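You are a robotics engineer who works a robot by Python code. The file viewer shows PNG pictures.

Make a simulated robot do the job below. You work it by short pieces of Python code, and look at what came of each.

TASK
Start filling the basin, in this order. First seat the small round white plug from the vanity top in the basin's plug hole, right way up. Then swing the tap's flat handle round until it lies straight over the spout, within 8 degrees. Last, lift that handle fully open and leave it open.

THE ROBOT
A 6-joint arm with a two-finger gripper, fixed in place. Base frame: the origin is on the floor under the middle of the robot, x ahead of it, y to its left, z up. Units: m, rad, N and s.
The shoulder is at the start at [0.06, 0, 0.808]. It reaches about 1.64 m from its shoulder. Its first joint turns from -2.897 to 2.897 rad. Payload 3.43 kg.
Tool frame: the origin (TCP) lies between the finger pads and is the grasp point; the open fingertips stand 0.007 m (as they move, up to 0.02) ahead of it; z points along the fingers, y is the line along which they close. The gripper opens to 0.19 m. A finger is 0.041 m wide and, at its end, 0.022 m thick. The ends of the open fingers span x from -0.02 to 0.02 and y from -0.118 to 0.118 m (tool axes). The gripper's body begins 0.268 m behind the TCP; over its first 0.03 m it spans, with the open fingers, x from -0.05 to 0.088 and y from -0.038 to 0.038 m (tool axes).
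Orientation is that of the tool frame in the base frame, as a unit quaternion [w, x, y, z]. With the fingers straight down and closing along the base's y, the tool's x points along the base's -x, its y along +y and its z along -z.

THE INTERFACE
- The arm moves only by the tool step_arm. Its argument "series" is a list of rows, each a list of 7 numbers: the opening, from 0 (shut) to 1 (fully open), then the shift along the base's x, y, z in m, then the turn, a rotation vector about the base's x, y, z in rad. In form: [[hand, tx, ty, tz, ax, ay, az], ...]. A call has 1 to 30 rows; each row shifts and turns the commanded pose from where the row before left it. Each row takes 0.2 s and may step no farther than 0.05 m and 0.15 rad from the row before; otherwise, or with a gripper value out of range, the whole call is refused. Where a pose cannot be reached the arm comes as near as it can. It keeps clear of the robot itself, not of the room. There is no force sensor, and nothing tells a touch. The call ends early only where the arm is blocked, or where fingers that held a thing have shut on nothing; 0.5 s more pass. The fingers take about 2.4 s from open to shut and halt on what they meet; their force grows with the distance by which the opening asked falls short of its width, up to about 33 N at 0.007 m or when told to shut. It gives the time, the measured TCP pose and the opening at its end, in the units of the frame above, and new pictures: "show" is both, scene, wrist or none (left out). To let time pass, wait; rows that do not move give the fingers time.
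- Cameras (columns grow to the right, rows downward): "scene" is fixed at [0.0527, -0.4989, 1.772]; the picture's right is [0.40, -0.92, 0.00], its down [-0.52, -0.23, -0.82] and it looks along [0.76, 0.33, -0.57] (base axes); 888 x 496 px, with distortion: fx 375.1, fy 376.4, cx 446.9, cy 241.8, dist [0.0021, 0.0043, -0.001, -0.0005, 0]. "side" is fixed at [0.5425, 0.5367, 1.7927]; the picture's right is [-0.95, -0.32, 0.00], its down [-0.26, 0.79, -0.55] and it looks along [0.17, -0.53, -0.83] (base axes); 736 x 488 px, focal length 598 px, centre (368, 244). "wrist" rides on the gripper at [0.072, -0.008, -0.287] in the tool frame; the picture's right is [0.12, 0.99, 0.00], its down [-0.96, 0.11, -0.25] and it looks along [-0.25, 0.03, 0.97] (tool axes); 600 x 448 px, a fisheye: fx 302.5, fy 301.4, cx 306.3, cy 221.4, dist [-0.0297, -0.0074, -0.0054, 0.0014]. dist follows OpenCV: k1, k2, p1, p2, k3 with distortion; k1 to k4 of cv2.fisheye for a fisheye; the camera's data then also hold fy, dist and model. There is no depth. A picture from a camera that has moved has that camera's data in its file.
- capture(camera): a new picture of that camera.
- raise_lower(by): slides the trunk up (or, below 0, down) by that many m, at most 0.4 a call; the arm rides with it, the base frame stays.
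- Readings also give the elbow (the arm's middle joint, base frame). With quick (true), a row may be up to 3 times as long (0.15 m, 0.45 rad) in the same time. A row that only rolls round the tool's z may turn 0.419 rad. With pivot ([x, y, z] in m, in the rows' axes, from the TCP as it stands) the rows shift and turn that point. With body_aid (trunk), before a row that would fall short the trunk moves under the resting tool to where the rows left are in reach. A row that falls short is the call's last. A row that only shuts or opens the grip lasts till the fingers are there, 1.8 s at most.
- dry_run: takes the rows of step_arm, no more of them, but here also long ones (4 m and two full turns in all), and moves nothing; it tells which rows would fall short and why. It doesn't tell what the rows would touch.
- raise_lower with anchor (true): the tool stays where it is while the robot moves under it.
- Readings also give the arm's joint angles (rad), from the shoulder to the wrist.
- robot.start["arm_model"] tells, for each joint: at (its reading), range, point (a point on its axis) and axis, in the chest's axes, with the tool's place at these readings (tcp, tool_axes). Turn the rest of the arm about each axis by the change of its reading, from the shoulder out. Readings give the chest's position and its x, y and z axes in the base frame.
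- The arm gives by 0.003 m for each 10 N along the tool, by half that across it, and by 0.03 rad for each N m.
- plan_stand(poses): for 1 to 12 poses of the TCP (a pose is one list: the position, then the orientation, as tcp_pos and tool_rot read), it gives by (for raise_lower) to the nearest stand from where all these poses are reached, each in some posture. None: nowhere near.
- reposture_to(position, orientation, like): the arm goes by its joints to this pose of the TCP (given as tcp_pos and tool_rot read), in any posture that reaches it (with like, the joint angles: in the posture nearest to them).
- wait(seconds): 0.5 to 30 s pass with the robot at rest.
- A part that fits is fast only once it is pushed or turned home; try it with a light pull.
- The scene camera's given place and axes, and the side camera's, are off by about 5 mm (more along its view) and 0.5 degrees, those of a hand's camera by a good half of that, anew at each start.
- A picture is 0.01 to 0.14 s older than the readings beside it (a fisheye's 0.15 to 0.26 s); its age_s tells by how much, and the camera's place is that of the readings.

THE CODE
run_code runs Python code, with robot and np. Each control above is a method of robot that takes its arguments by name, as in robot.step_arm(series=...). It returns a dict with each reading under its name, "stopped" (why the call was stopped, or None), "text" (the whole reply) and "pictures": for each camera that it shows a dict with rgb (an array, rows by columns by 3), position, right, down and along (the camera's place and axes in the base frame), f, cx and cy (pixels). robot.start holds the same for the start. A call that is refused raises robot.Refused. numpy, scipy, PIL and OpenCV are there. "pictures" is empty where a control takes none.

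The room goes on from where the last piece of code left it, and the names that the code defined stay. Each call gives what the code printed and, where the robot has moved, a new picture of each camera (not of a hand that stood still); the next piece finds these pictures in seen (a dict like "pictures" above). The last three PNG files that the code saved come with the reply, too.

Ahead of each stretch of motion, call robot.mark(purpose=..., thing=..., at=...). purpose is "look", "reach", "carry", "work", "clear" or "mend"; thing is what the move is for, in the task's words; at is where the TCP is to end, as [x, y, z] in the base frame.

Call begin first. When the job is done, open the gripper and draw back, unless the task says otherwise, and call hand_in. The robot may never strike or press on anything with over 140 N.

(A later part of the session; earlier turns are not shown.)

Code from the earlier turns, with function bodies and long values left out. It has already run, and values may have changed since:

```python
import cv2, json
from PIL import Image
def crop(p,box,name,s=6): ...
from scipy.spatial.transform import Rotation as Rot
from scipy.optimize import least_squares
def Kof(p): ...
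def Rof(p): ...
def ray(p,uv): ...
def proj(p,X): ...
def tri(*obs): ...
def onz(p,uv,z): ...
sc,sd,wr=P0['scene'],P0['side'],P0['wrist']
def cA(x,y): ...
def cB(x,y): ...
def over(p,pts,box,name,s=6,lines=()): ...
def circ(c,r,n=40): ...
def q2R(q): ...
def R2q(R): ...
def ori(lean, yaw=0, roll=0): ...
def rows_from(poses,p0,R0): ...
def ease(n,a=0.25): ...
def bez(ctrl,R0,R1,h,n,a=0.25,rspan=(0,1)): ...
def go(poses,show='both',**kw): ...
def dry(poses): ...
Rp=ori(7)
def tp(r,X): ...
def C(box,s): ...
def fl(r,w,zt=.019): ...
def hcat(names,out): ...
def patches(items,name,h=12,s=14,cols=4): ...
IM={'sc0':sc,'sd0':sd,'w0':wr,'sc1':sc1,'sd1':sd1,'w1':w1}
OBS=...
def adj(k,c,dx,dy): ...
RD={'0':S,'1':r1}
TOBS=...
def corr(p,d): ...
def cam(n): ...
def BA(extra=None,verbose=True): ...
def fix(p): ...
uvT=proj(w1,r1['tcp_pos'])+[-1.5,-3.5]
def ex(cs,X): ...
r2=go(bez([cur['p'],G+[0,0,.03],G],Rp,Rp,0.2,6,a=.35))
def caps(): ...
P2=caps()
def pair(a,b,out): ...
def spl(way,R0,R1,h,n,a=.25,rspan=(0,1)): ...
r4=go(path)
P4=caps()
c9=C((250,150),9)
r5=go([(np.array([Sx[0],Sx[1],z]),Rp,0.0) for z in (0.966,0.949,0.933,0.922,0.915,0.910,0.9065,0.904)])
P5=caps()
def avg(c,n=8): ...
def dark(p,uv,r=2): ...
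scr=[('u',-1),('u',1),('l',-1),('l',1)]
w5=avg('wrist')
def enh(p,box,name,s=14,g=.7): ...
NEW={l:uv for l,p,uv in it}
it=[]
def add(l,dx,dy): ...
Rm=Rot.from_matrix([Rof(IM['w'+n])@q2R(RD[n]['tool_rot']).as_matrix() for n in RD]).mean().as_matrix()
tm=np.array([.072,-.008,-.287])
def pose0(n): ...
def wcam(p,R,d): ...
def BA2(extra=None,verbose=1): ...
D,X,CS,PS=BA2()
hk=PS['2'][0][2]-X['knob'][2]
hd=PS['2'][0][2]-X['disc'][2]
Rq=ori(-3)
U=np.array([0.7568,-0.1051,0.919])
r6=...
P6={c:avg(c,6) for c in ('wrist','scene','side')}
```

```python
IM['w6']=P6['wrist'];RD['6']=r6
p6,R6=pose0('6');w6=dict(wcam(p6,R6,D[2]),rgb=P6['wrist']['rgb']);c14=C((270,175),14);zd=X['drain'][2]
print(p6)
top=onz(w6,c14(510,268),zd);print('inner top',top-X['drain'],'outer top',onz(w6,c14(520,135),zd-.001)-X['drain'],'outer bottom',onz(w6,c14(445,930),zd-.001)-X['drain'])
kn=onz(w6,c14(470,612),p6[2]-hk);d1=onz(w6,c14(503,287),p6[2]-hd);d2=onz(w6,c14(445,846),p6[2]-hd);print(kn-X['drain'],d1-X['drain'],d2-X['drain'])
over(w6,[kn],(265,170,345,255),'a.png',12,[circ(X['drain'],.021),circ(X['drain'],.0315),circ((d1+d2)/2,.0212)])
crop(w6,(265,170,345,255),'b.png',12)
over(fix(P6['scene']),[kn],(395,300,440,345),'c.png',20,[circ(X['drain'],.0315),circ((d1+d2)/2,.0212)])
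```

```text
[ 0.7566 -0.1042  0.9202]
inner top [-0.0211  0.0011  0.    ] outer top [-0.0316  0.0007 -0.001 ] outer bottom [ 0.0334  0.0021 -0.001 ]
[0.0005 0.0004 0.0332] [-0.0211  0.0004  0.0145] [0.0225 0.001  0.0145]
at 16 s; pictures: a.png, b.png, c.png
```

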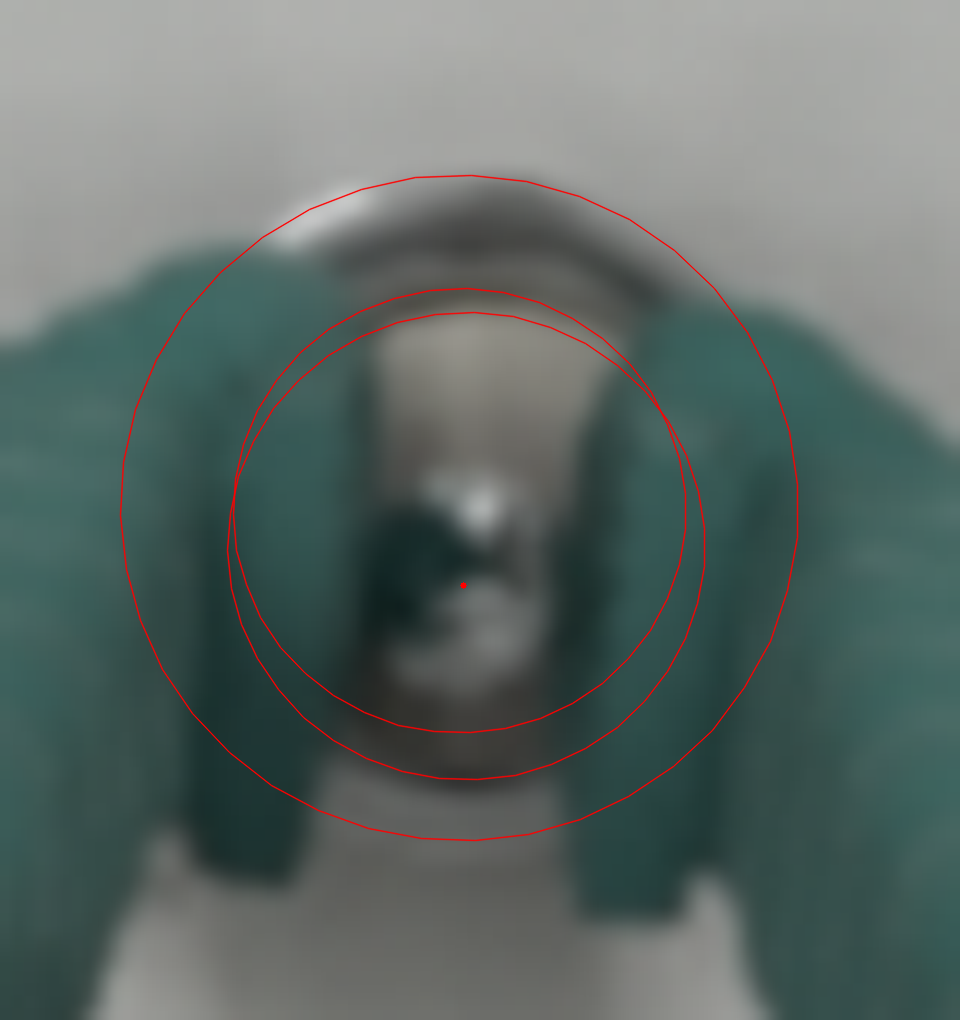

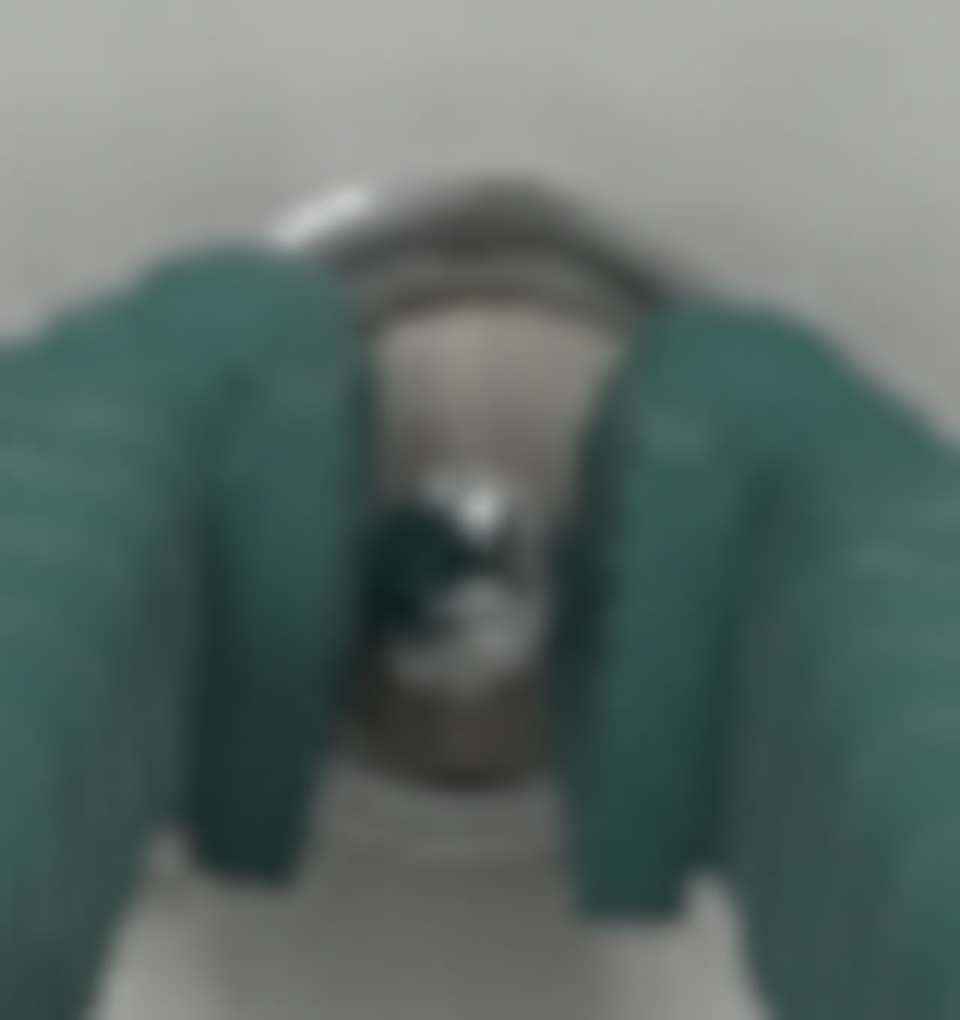

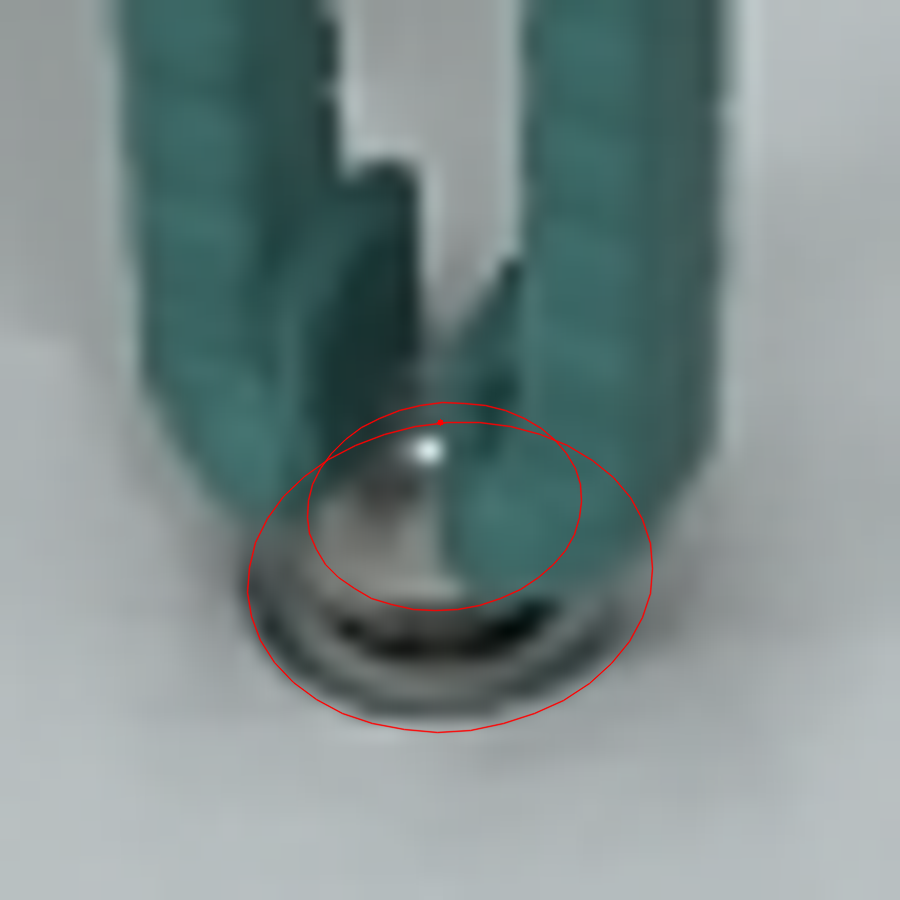

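```python
Sx=np.array([0.7564,-0.1052,0.9035])
robot.mark(purpose="carry",thing="small round white plug",at=Sx.tolist())
r7=go([(np.array([Sx[0],Sx[1],z]),Rq,0.0) for z in (0.916,0.9125,0.909,0.906,0.9035)])
P7={c:avg(c,6) for c in ('wrist','scene','side')}
IM['w7']=P7['wrist'];RD['7']=r7;print(pose0('7')[0])
enh(P7['wrist'],(270,175,340,250),'a.png');enh(P7['scene'],(395,300,440,345),'b.png',20);enh(P7['side'],(340,185,395,235),'c.png',18,1)
```

```text
clock: 17.3
tcp_pos: [0.7558, -0.1055, 0.9125]
tool_rot: [-0.029, 0.0, 1.0, 0.006]
gripper_width: 0.0169
joint angles: [0.152, 0.274, 0.0, 1.684, 0.002, 1.243, -0.154]
elbow: [0.2948, -0.0373, 1.4792]
joints allow a turn about the tool's z of: [3.142, -2.793]
trunk travel left (down, up): [-0.183, 0.057]
chest position: [-0.0013, 0.0001, 0.809]
chest axes: [[1.0, -0.0005, 0.0005], [0.0005, 1.0, 0.0], [-0.0005, 0.0, 1.0]]
err [-0.0006 -0.0003  0.009 ] [ 0.012   0.0056 -0.0003]
[ 0.7566 -0.1061  0.9138]
at 17 s; pictures: scene, wrist, side, a.png, b.png, c.png
```

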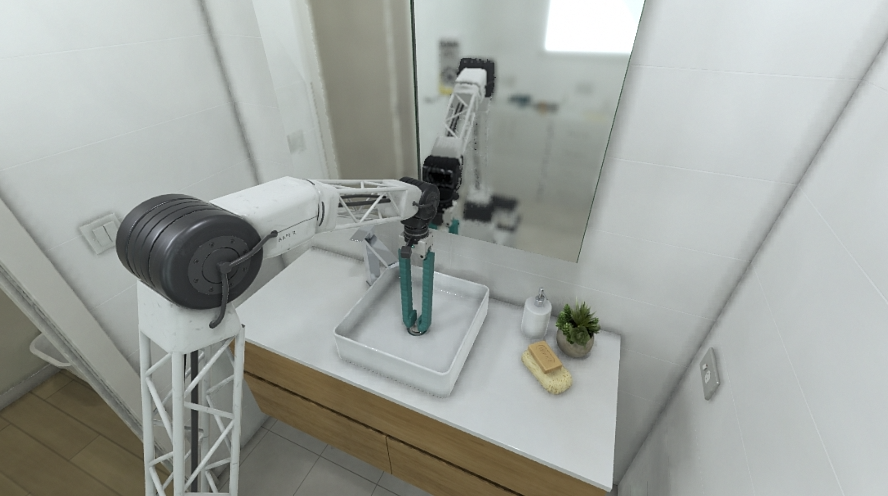

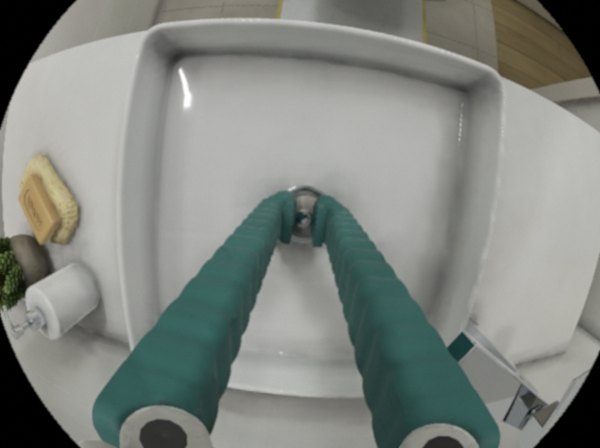

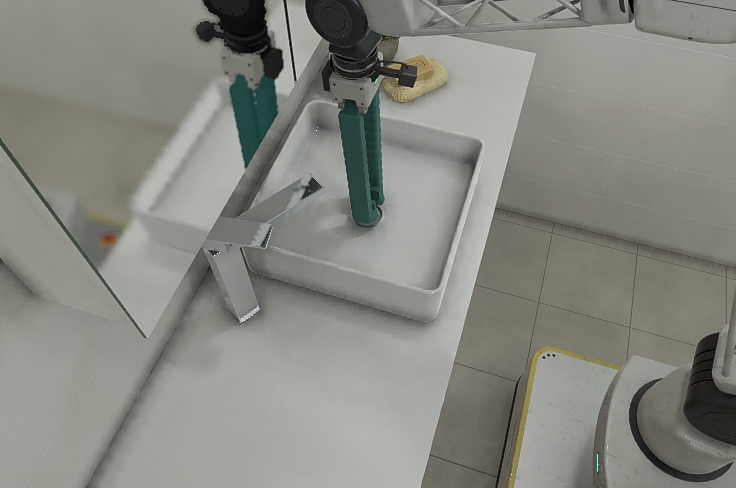

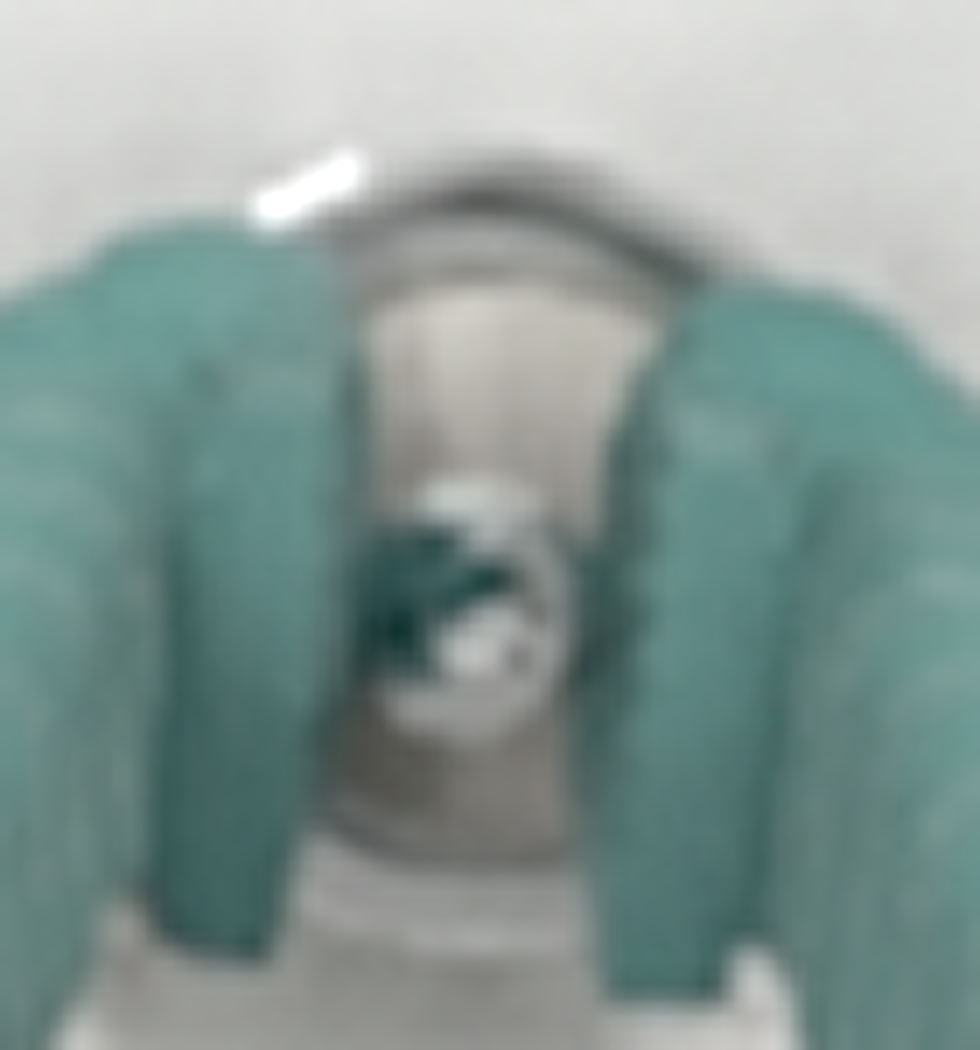

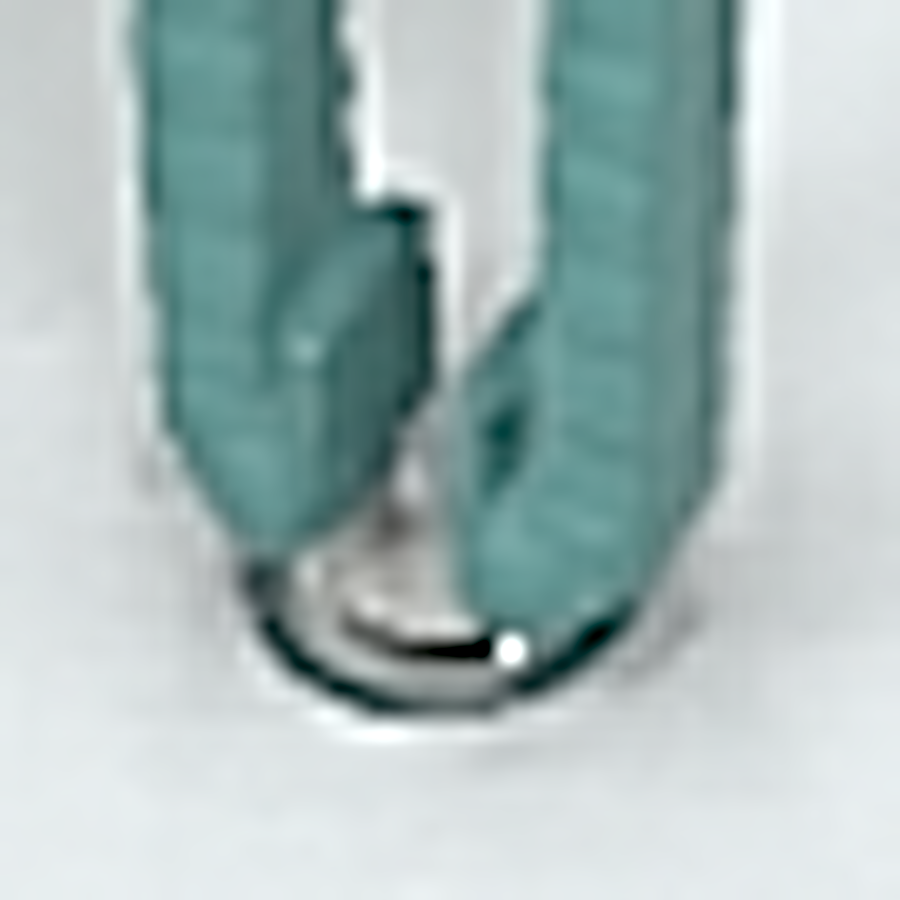

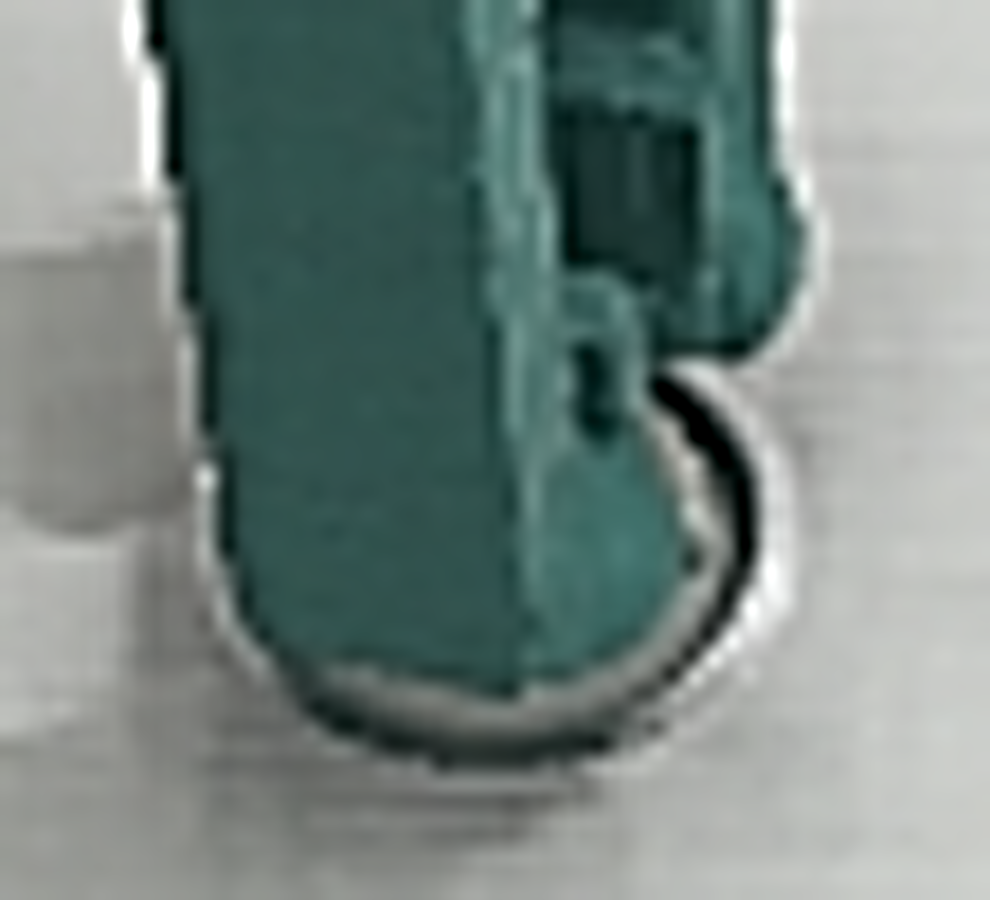

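```python
from scipy.ndimage import map_coordinates,gaussian_filter
def gray(p): return p.get('f32',p['rgb']).astype(float).mean(2)
def arc(p,c,r0,r1,angs,mode):
    g=gaussian_filter(gray(p),.5);pts=[];rr=np.arange(r0,r1,.05)
    for a in np.radians(angs):
        v=map_coordinates(g,[c[1]-rr*np.cos(a),c[0]+rr*np.sin(a)],order=3);d=np.gradient(v)
        i={'min':np.argmin(v),'fall':np.argmin(d),'rise':np.argmax(d),'max':np.argmax(v)}[mode];pts.append([c[0]+rr[i]*np.sin(a),c[1]-rr[i]*np.cos(a)])
    return np.array(pts)
def fitc(w,pts,z,r):
    Q=np.array([onz(w,q,z)[:2] for q in pts]);s=least_squares(lambda c:(np.linalg.norm(Q-c,axis=1)-r)*1000,X['drain'][:2],loss='soft_l1',f_scale=.2);return (s.x-X['drain'][:2])*1000,np.round(np.std(s.fun),2)
tiles=[]
for n,cr,cd in (('4',(305,192.1),(303.4,211)),('5',(303.7,211.5),(303,214.6)),('6',(303.5,212.3),(303.3,215)),('7',(304.5,213.5),(304,215.5))):
    p,R=pose0(n);w=wcam(p,R,D[2]);im=IM['w'+n]
    A=arc(im,cd,16.5,22,np.arange(-20,29,4),'fall')
    if n=='4': B=arc(im,cr,19,23,np.arange(-72,80,6),'min')
    elif n=='5': B=arc(im,cr,25,31,np.arange(-32,44,4),'rise')
    else: B=arc(im,cr,22.3,27,np.arange(-24,36,4),'min')
    print(n,'disc',fitc(w,A,p[2]-hd,.0215),'ring',fitc(w,B,zd,.0315 if n=='5' else .0272))
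    t=cv2.resize(im['rgb'][160:250,270:340],None,fx=7,fy=7,interpolation=cv2.INTER_CUBIC)
    for q in np.r_[A,B]: cv2.circle(t,tuple(int(v) for v in (q-[270,160]+.5)*7),1,(255,0,0),-1)
    tiles.append(t)
Image.fromarray(np.hstack(tiles)).save('a.png')
```

```text
4 disc (array([2.2136, 1.3032]), np.float64(0.17)) ring (array([-0.3546,  1.0888]), np.float64(0.74))
5 disc (array([ 0.4891, -1.7865]), np.float64(0.07)) ring (array([-0.279 , -1.8606]), np.float64(0.16))
6 disc (array([0.4998, 2.7229]), np.float64(0.08)) ring (array([1.4316, 1.7856]), np.float64(0.28))
7 disc (array([0.2649, 1.0449]), np.float64(0.11)) ring (array([ 0.8655, -1.0277]), np.float64(0.48))
at 17 s; pictures: a.png
```

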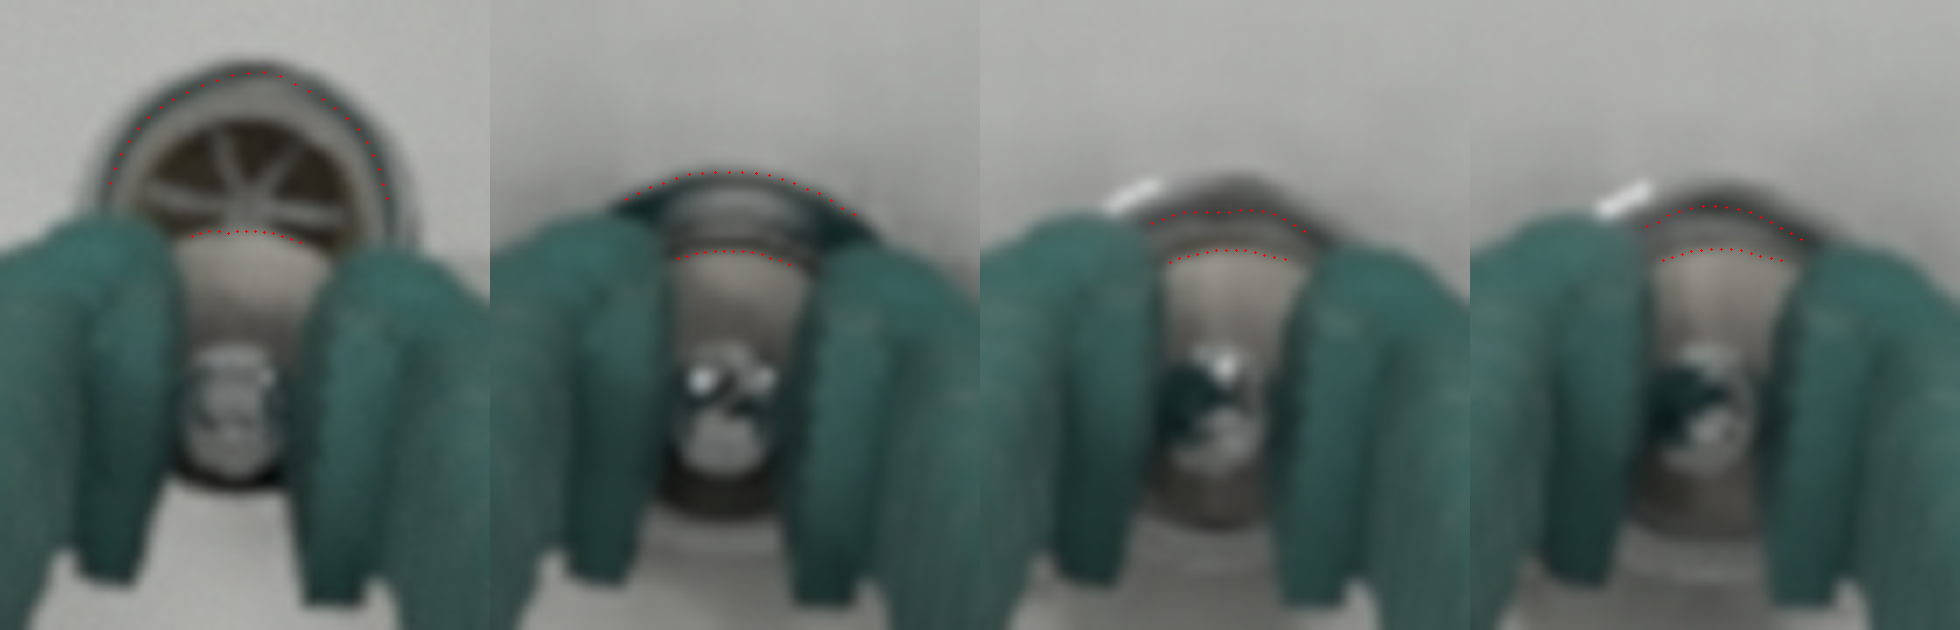

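```python
Sx=np.array([0.7564,-0.1069,0.904])
robot.mark(purpose="mend",thing="small round white plug",at=Sx.tolist())
r8=go([(np.array([Sx[0],y,z]),Rq,0.0) for y,z in ((-0.106,0.910),(-0.1067,0.9145),(Sx[1],0.915),(Sx[1],0.913),(Sx[1],0.9105),(Sx[1],0.908))])
if r8['tcp_pos'][2]<0.9105:
    r8=go([(np.array([Sx[0],Sx[1],z]),Rq,0.0) for z in (0.9055,0.903)])
P8={c:avg(c,6) for c in ('wrist','scene','side')}
IM['w8']=P8['wrist'];RD['8']=r8;print(pose0('8')[0])
enh(P8['wrist'],(270,175,340,250),'a.png');enh(P8['scene'],(395,300,440,345),'b.png',20);enh(P8['side'],(340,185,395,235),'c.png',18,1)
```

```text
clock: 18.8
tcp_pos: [0.7569, -0.107, 0.9104]
tool_rot: [-0.025, 0.0, 1.0, 0.001]
gripper_width: 0.0169
joint angles: [0.15, 0.269, 0.0, 1.696, -0.005, 1.225, -0.145]
elbow: [0.2903, -0.0364, 1.4787]
joints allow a turn about the tool's z of: [3.142, -2.793]
trunk travel left (down, up): [-0.183, 0.057]
chest position: [-0.0008, 0.0001, 0.8087]
chest axes: [[1.0, 0.0001, -0.0001], [-0.0001, 1.0, 0.0], [0.0001, 0.0, 1.0]]
err [ 0.0005 -0.0001  0.0024] [ 0.002  -0.0024 -0.0001]
clock: 19.4
tcp_pos: [0.7573, -0.1069, 0.9072]
tool_rot: [-0.025, 0.001, 1.0, -0.001]
gripper_width: 0.0169
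joint angles: [0.147, 0.271, 0.0, 1.7, -0.009, 1.222, -0.143]
elbow: [0.293, -0.035, 1.4769]
joints allow a turn about the tool's z of: [3.142, -2.793]
trunk travel left (down, up): [-0.183, 0.057]
chest position: [-0.001, 0.0, 0.8089]
chest axes: [[1.0, -0.0006, 0.0002], [0.0006, 1.0, 0.0001], [-0.0002, -0.0001, 1.0]]
err [0.0009 0.     0.0042] [-0.0021 -0.0024 -0.0019]
[ 0.7572 -0.1074  0.9079]
at 19 s; pictures: scene, wrist, side, a.png, b.png, c.png
```

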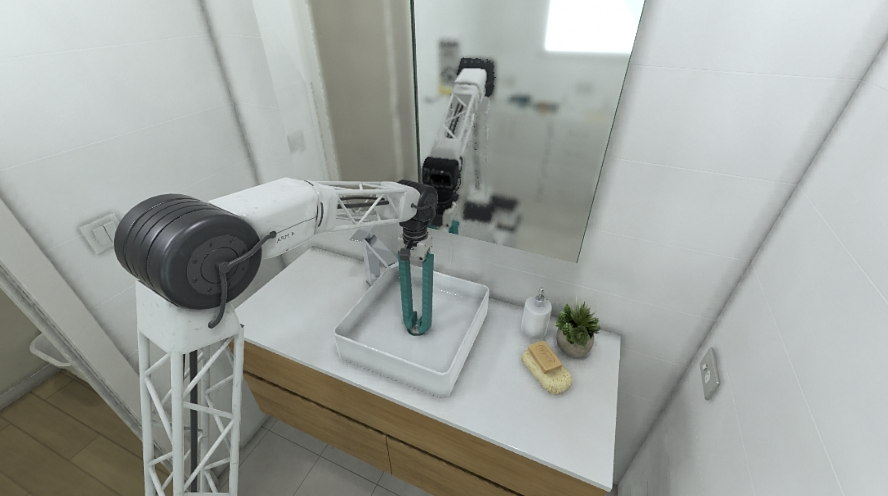

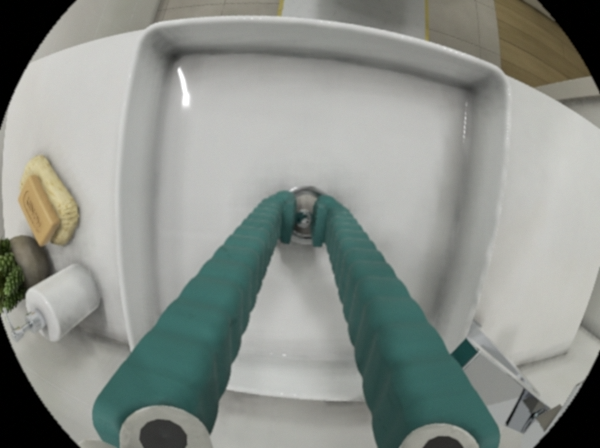

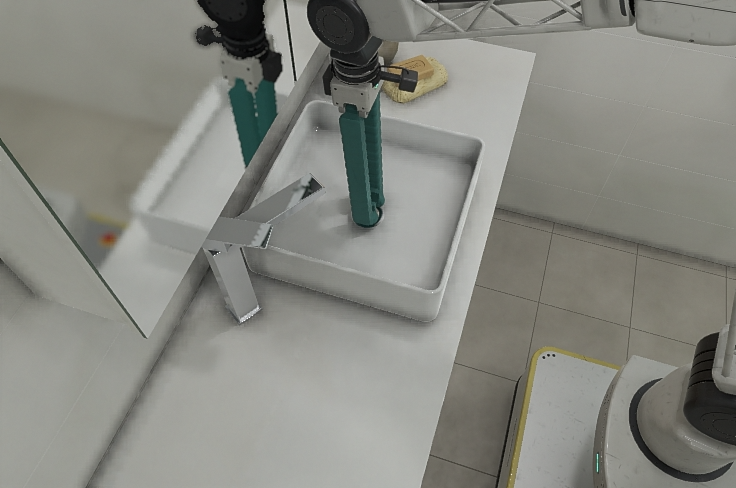

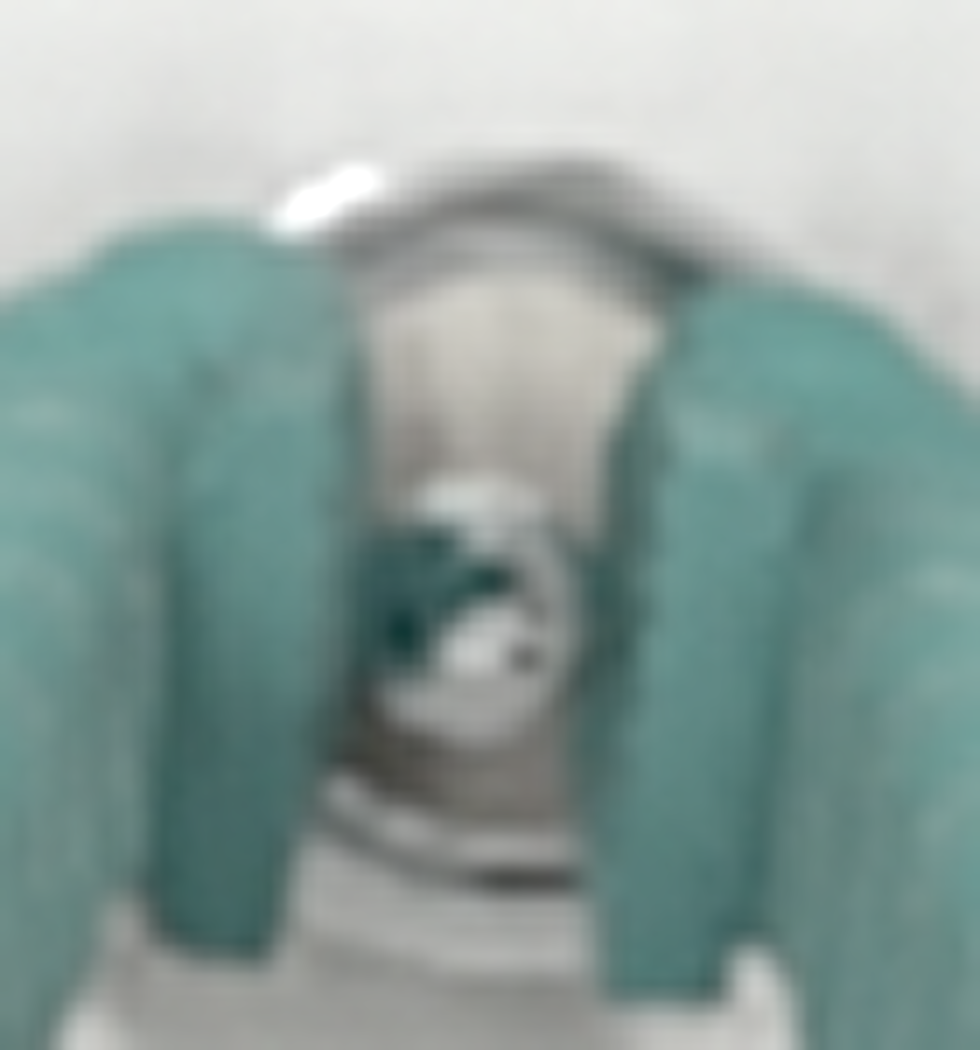

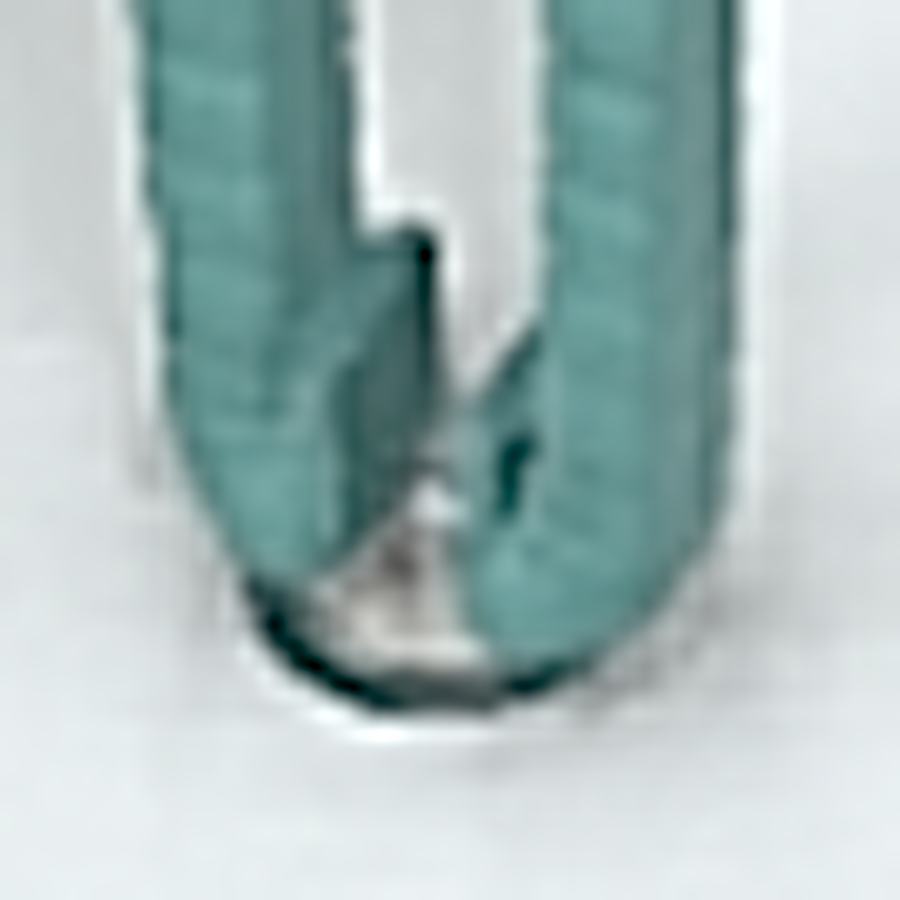

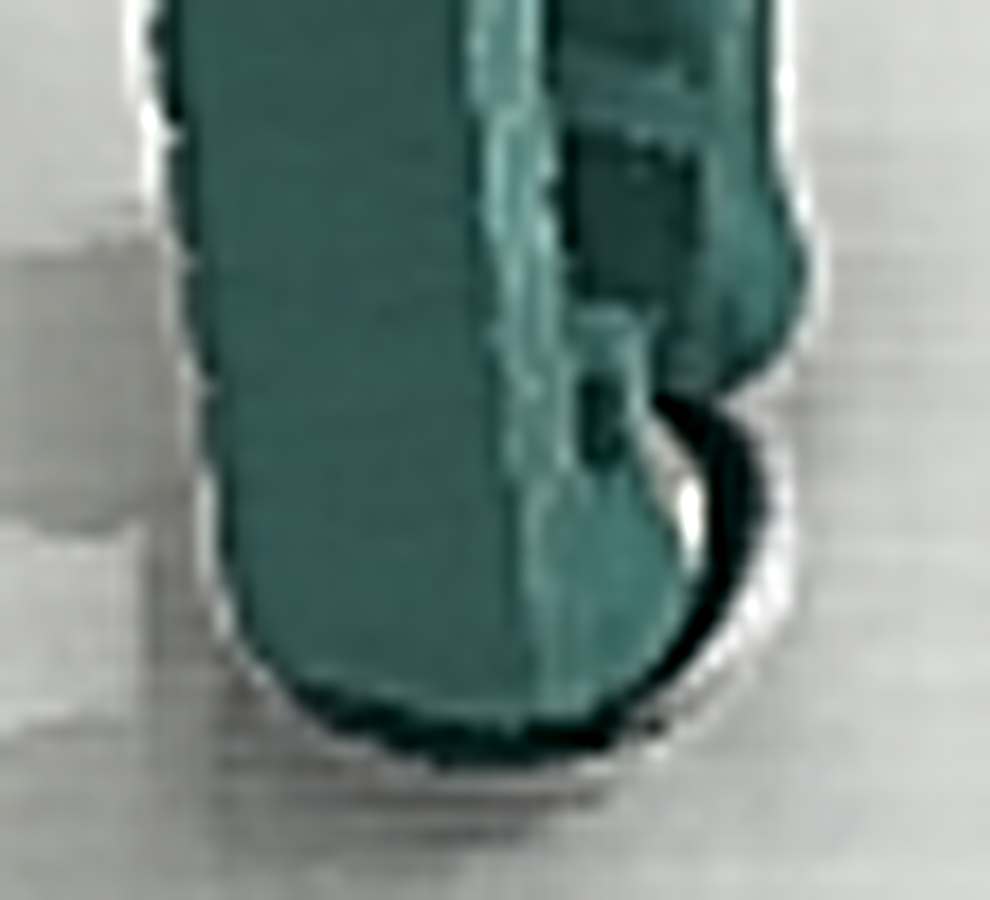

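```python
robot.mark(purpose="work",thing="small round white plug",at=[0.7568,-0.1069,0.905])
r9=go([(np.array([0.7567,Sx[1],z]),Rq,0.0) for z in (0.900,0.8975,0.896)])
P9={c:avg(c,6) for c in ('wrist','scene','side')}
IM['w9']=P9['wrist'];RD['9']=r9;print(pose0('9')[0])
def screws(P,r):
    s=fix(P['side']);return np.mean([dark(s,proj(s,tp(r,[sx*.0199,.0379,-.3022 if k=='u' else -.2752]))) for k,sx in scr],0)
for P,r in ((P6,r6),(P7,r7),(P8,r8),(P9,r9)): print(screws(P,r))
enh(P9['wrist'],(270,175,340,250),'a.png');enh(P9['scene'],(395,300,440,345),'b.png',20);enh(P9['side'],(340,185,395,235),'c.png',18,1)
```

```text
clock: 20.2
tcp_pos: [0.757, -0.1073, 0.9065]
tool_rot: [-0.025, 0.001, 1.0, -0.001]
gripper_width: 0.0169
joint angles: [0.147, 0.272, 0.0, 1.7, -0.01, 1.22, -0.141]
elbow: [0.2935, -0.0375, 1.4764]
joints allow a turn about the tool's z of: [3.142, -2.793]
trunk travel left (down, up): [-0.183, 0.057]
chest position: [-0.0009, 0.0001, 0.8091]
chest axes: [[1.0, -0.0001, 0.0007], [0.0001, 1.0, 0.0001], [-0.0007, -0.0001, 1.0]]
err [ 0.0003 -0.0004  0.0105] [-0.0021 -0.0024 -0.0019]
[ 0.7567 -0.1074  0.907 ]
[347.9079  92.6885]
[348.029   93.6989]
[348.8634  98.3032]
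[348.7247  98.8591]
at 20 s; pictures: scene, wrist, side, a.png, b.png, c.png
```

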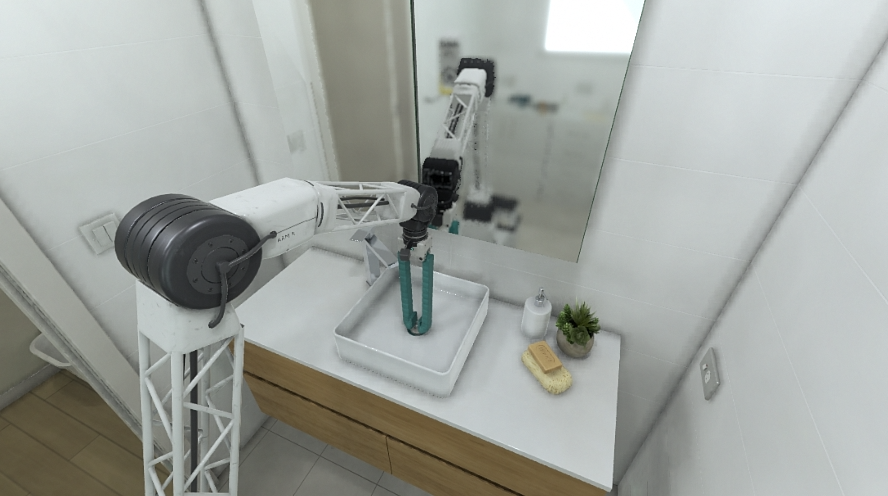

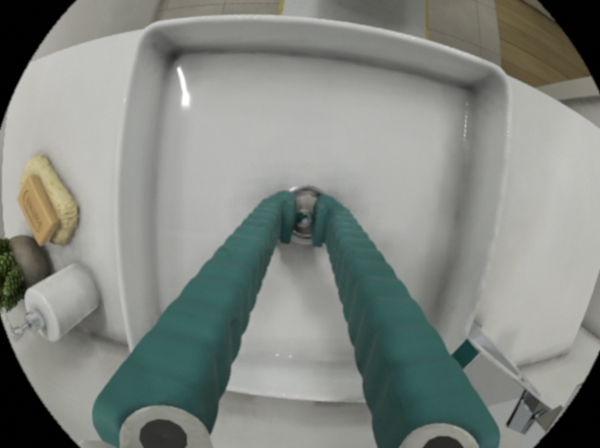

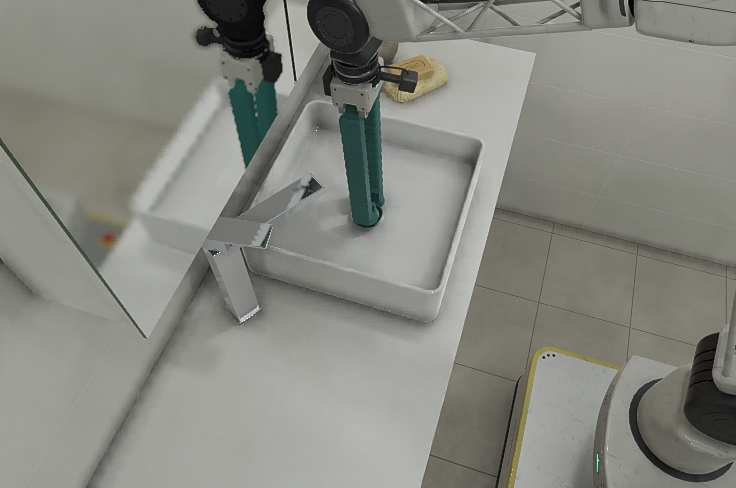

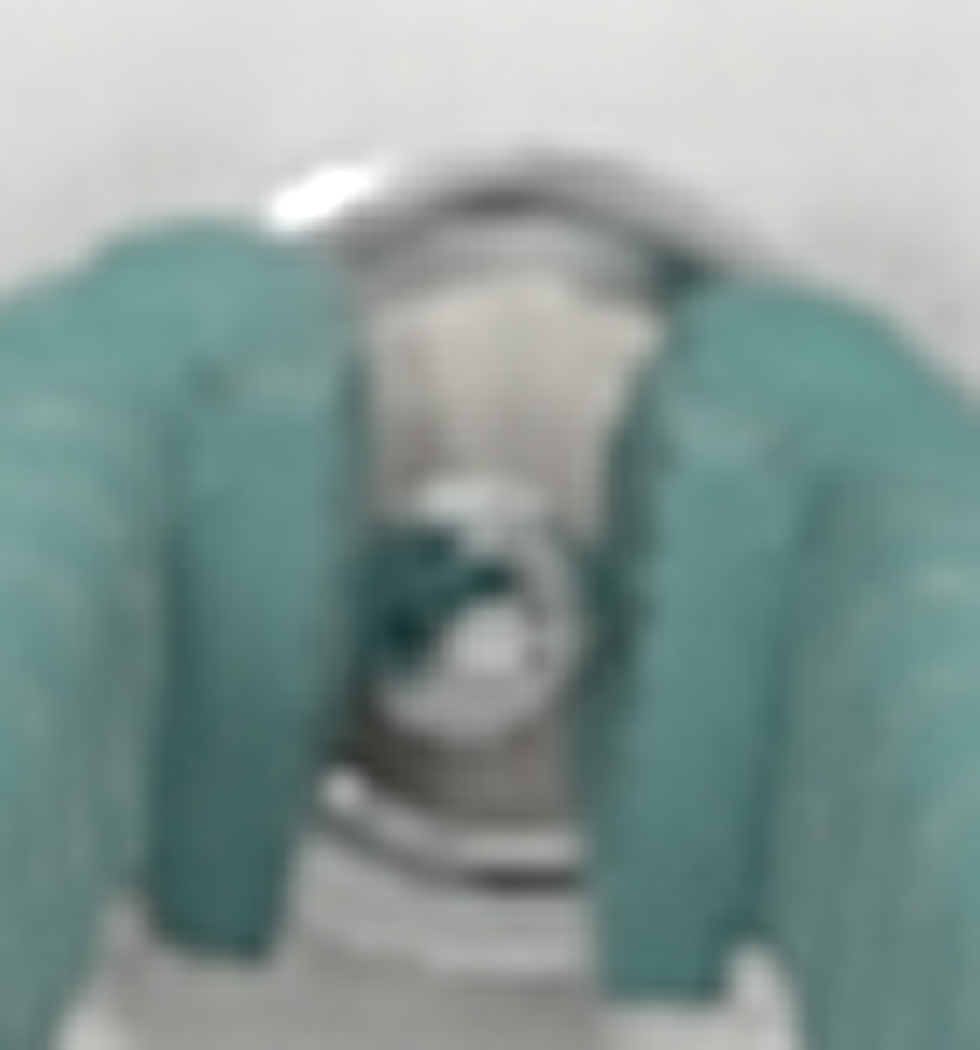

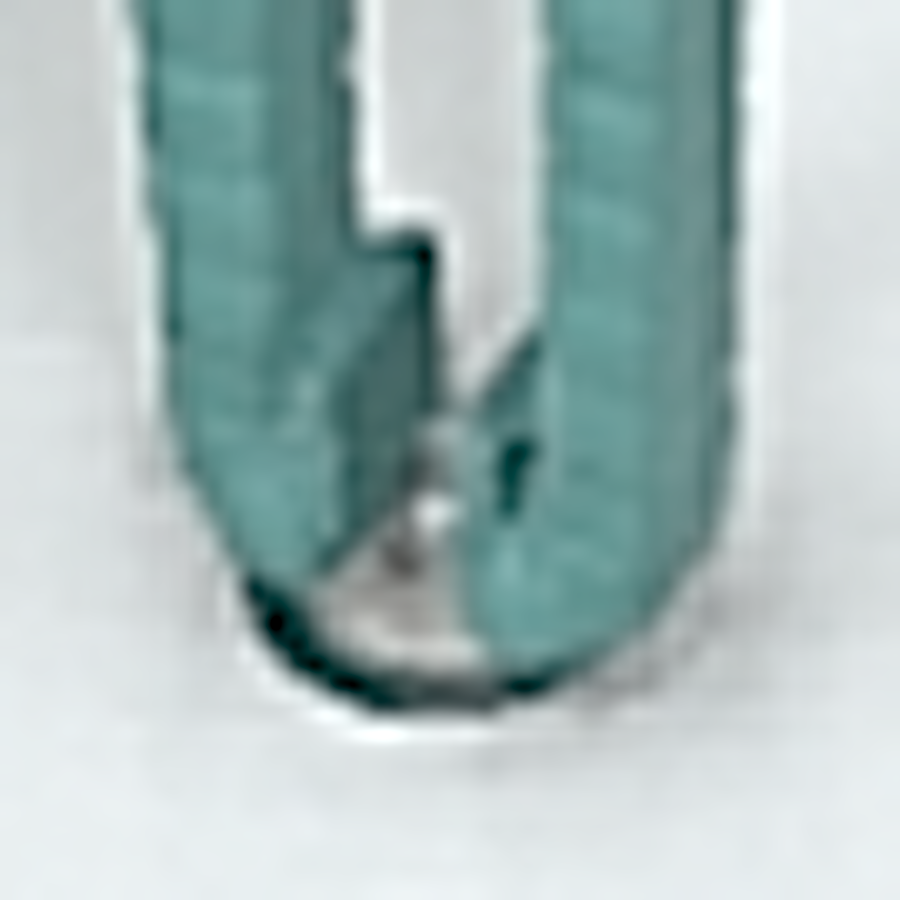

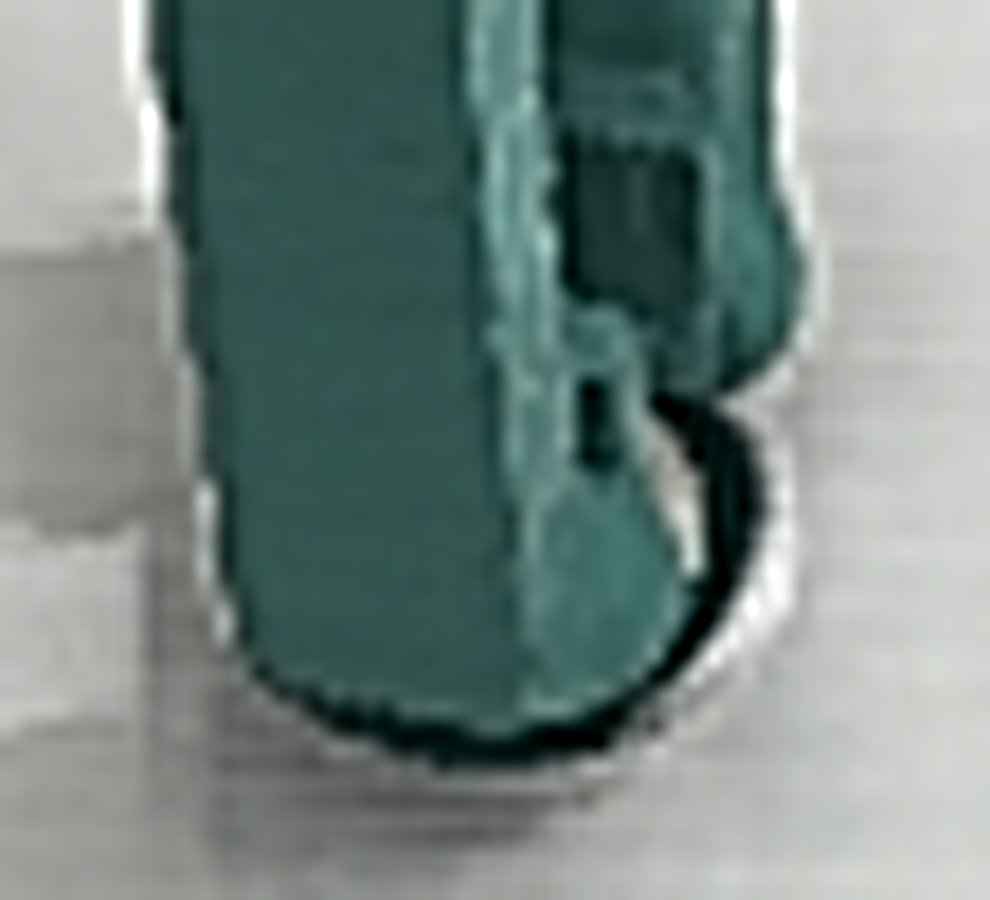

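```python
robot.mark(purpose="work",thing="small round white plug",at=[0.7567,-0.1069,0.9085])
r10=go([(np.array([0.7567,Sx[1],z]),Rq,0.0) for z in (0.902,0.9065,0.9085)])
P10={c:avg(c,6) for c in ('wrist','scene','side')}
IM['w10']=P10['wrist'];RD['10']=r10;print(pose0('10')[0],screws(P10,r10))
enh(P10['wrist'],(270,175,340,250),'a.png');enh(P10['scene'],(395,300,440,345),'b.png',20)
```

```text
clock: 21.1
tcp_pos: [0.7571, -0.1072, 0.9065]
tool_rot: [-0.027, 0.001, 1.0, -0.002]
gripper_width: 0.0169
joint angles: [0.145, 0.272, 0.0, 1.698, -0.012, 1.223, -0.14]
elbow: [0.2937, -0.0326, 1.4747]
joints allow a turn about the tool's z of: [3.142, -2.793]
trunk travel left (down, up): [-0.183, 0.057]
chest position: [0.0005, -0.0007, 0.8086]
chest axes: [[1.0, 0.0002, -0.0001], [-0.0002, 1.0, 0.0001], [0.0001, -0.0001, 1.0]]
err [ 0.0004 -0.0003 -0.002 ] [-0.004   0.0016 -0.0019]
[ 0.757  -0.1077  0.9063] [348.005   99.2144]
at 21 s; pictures: scene, wrist, side, a.png, b.png
```

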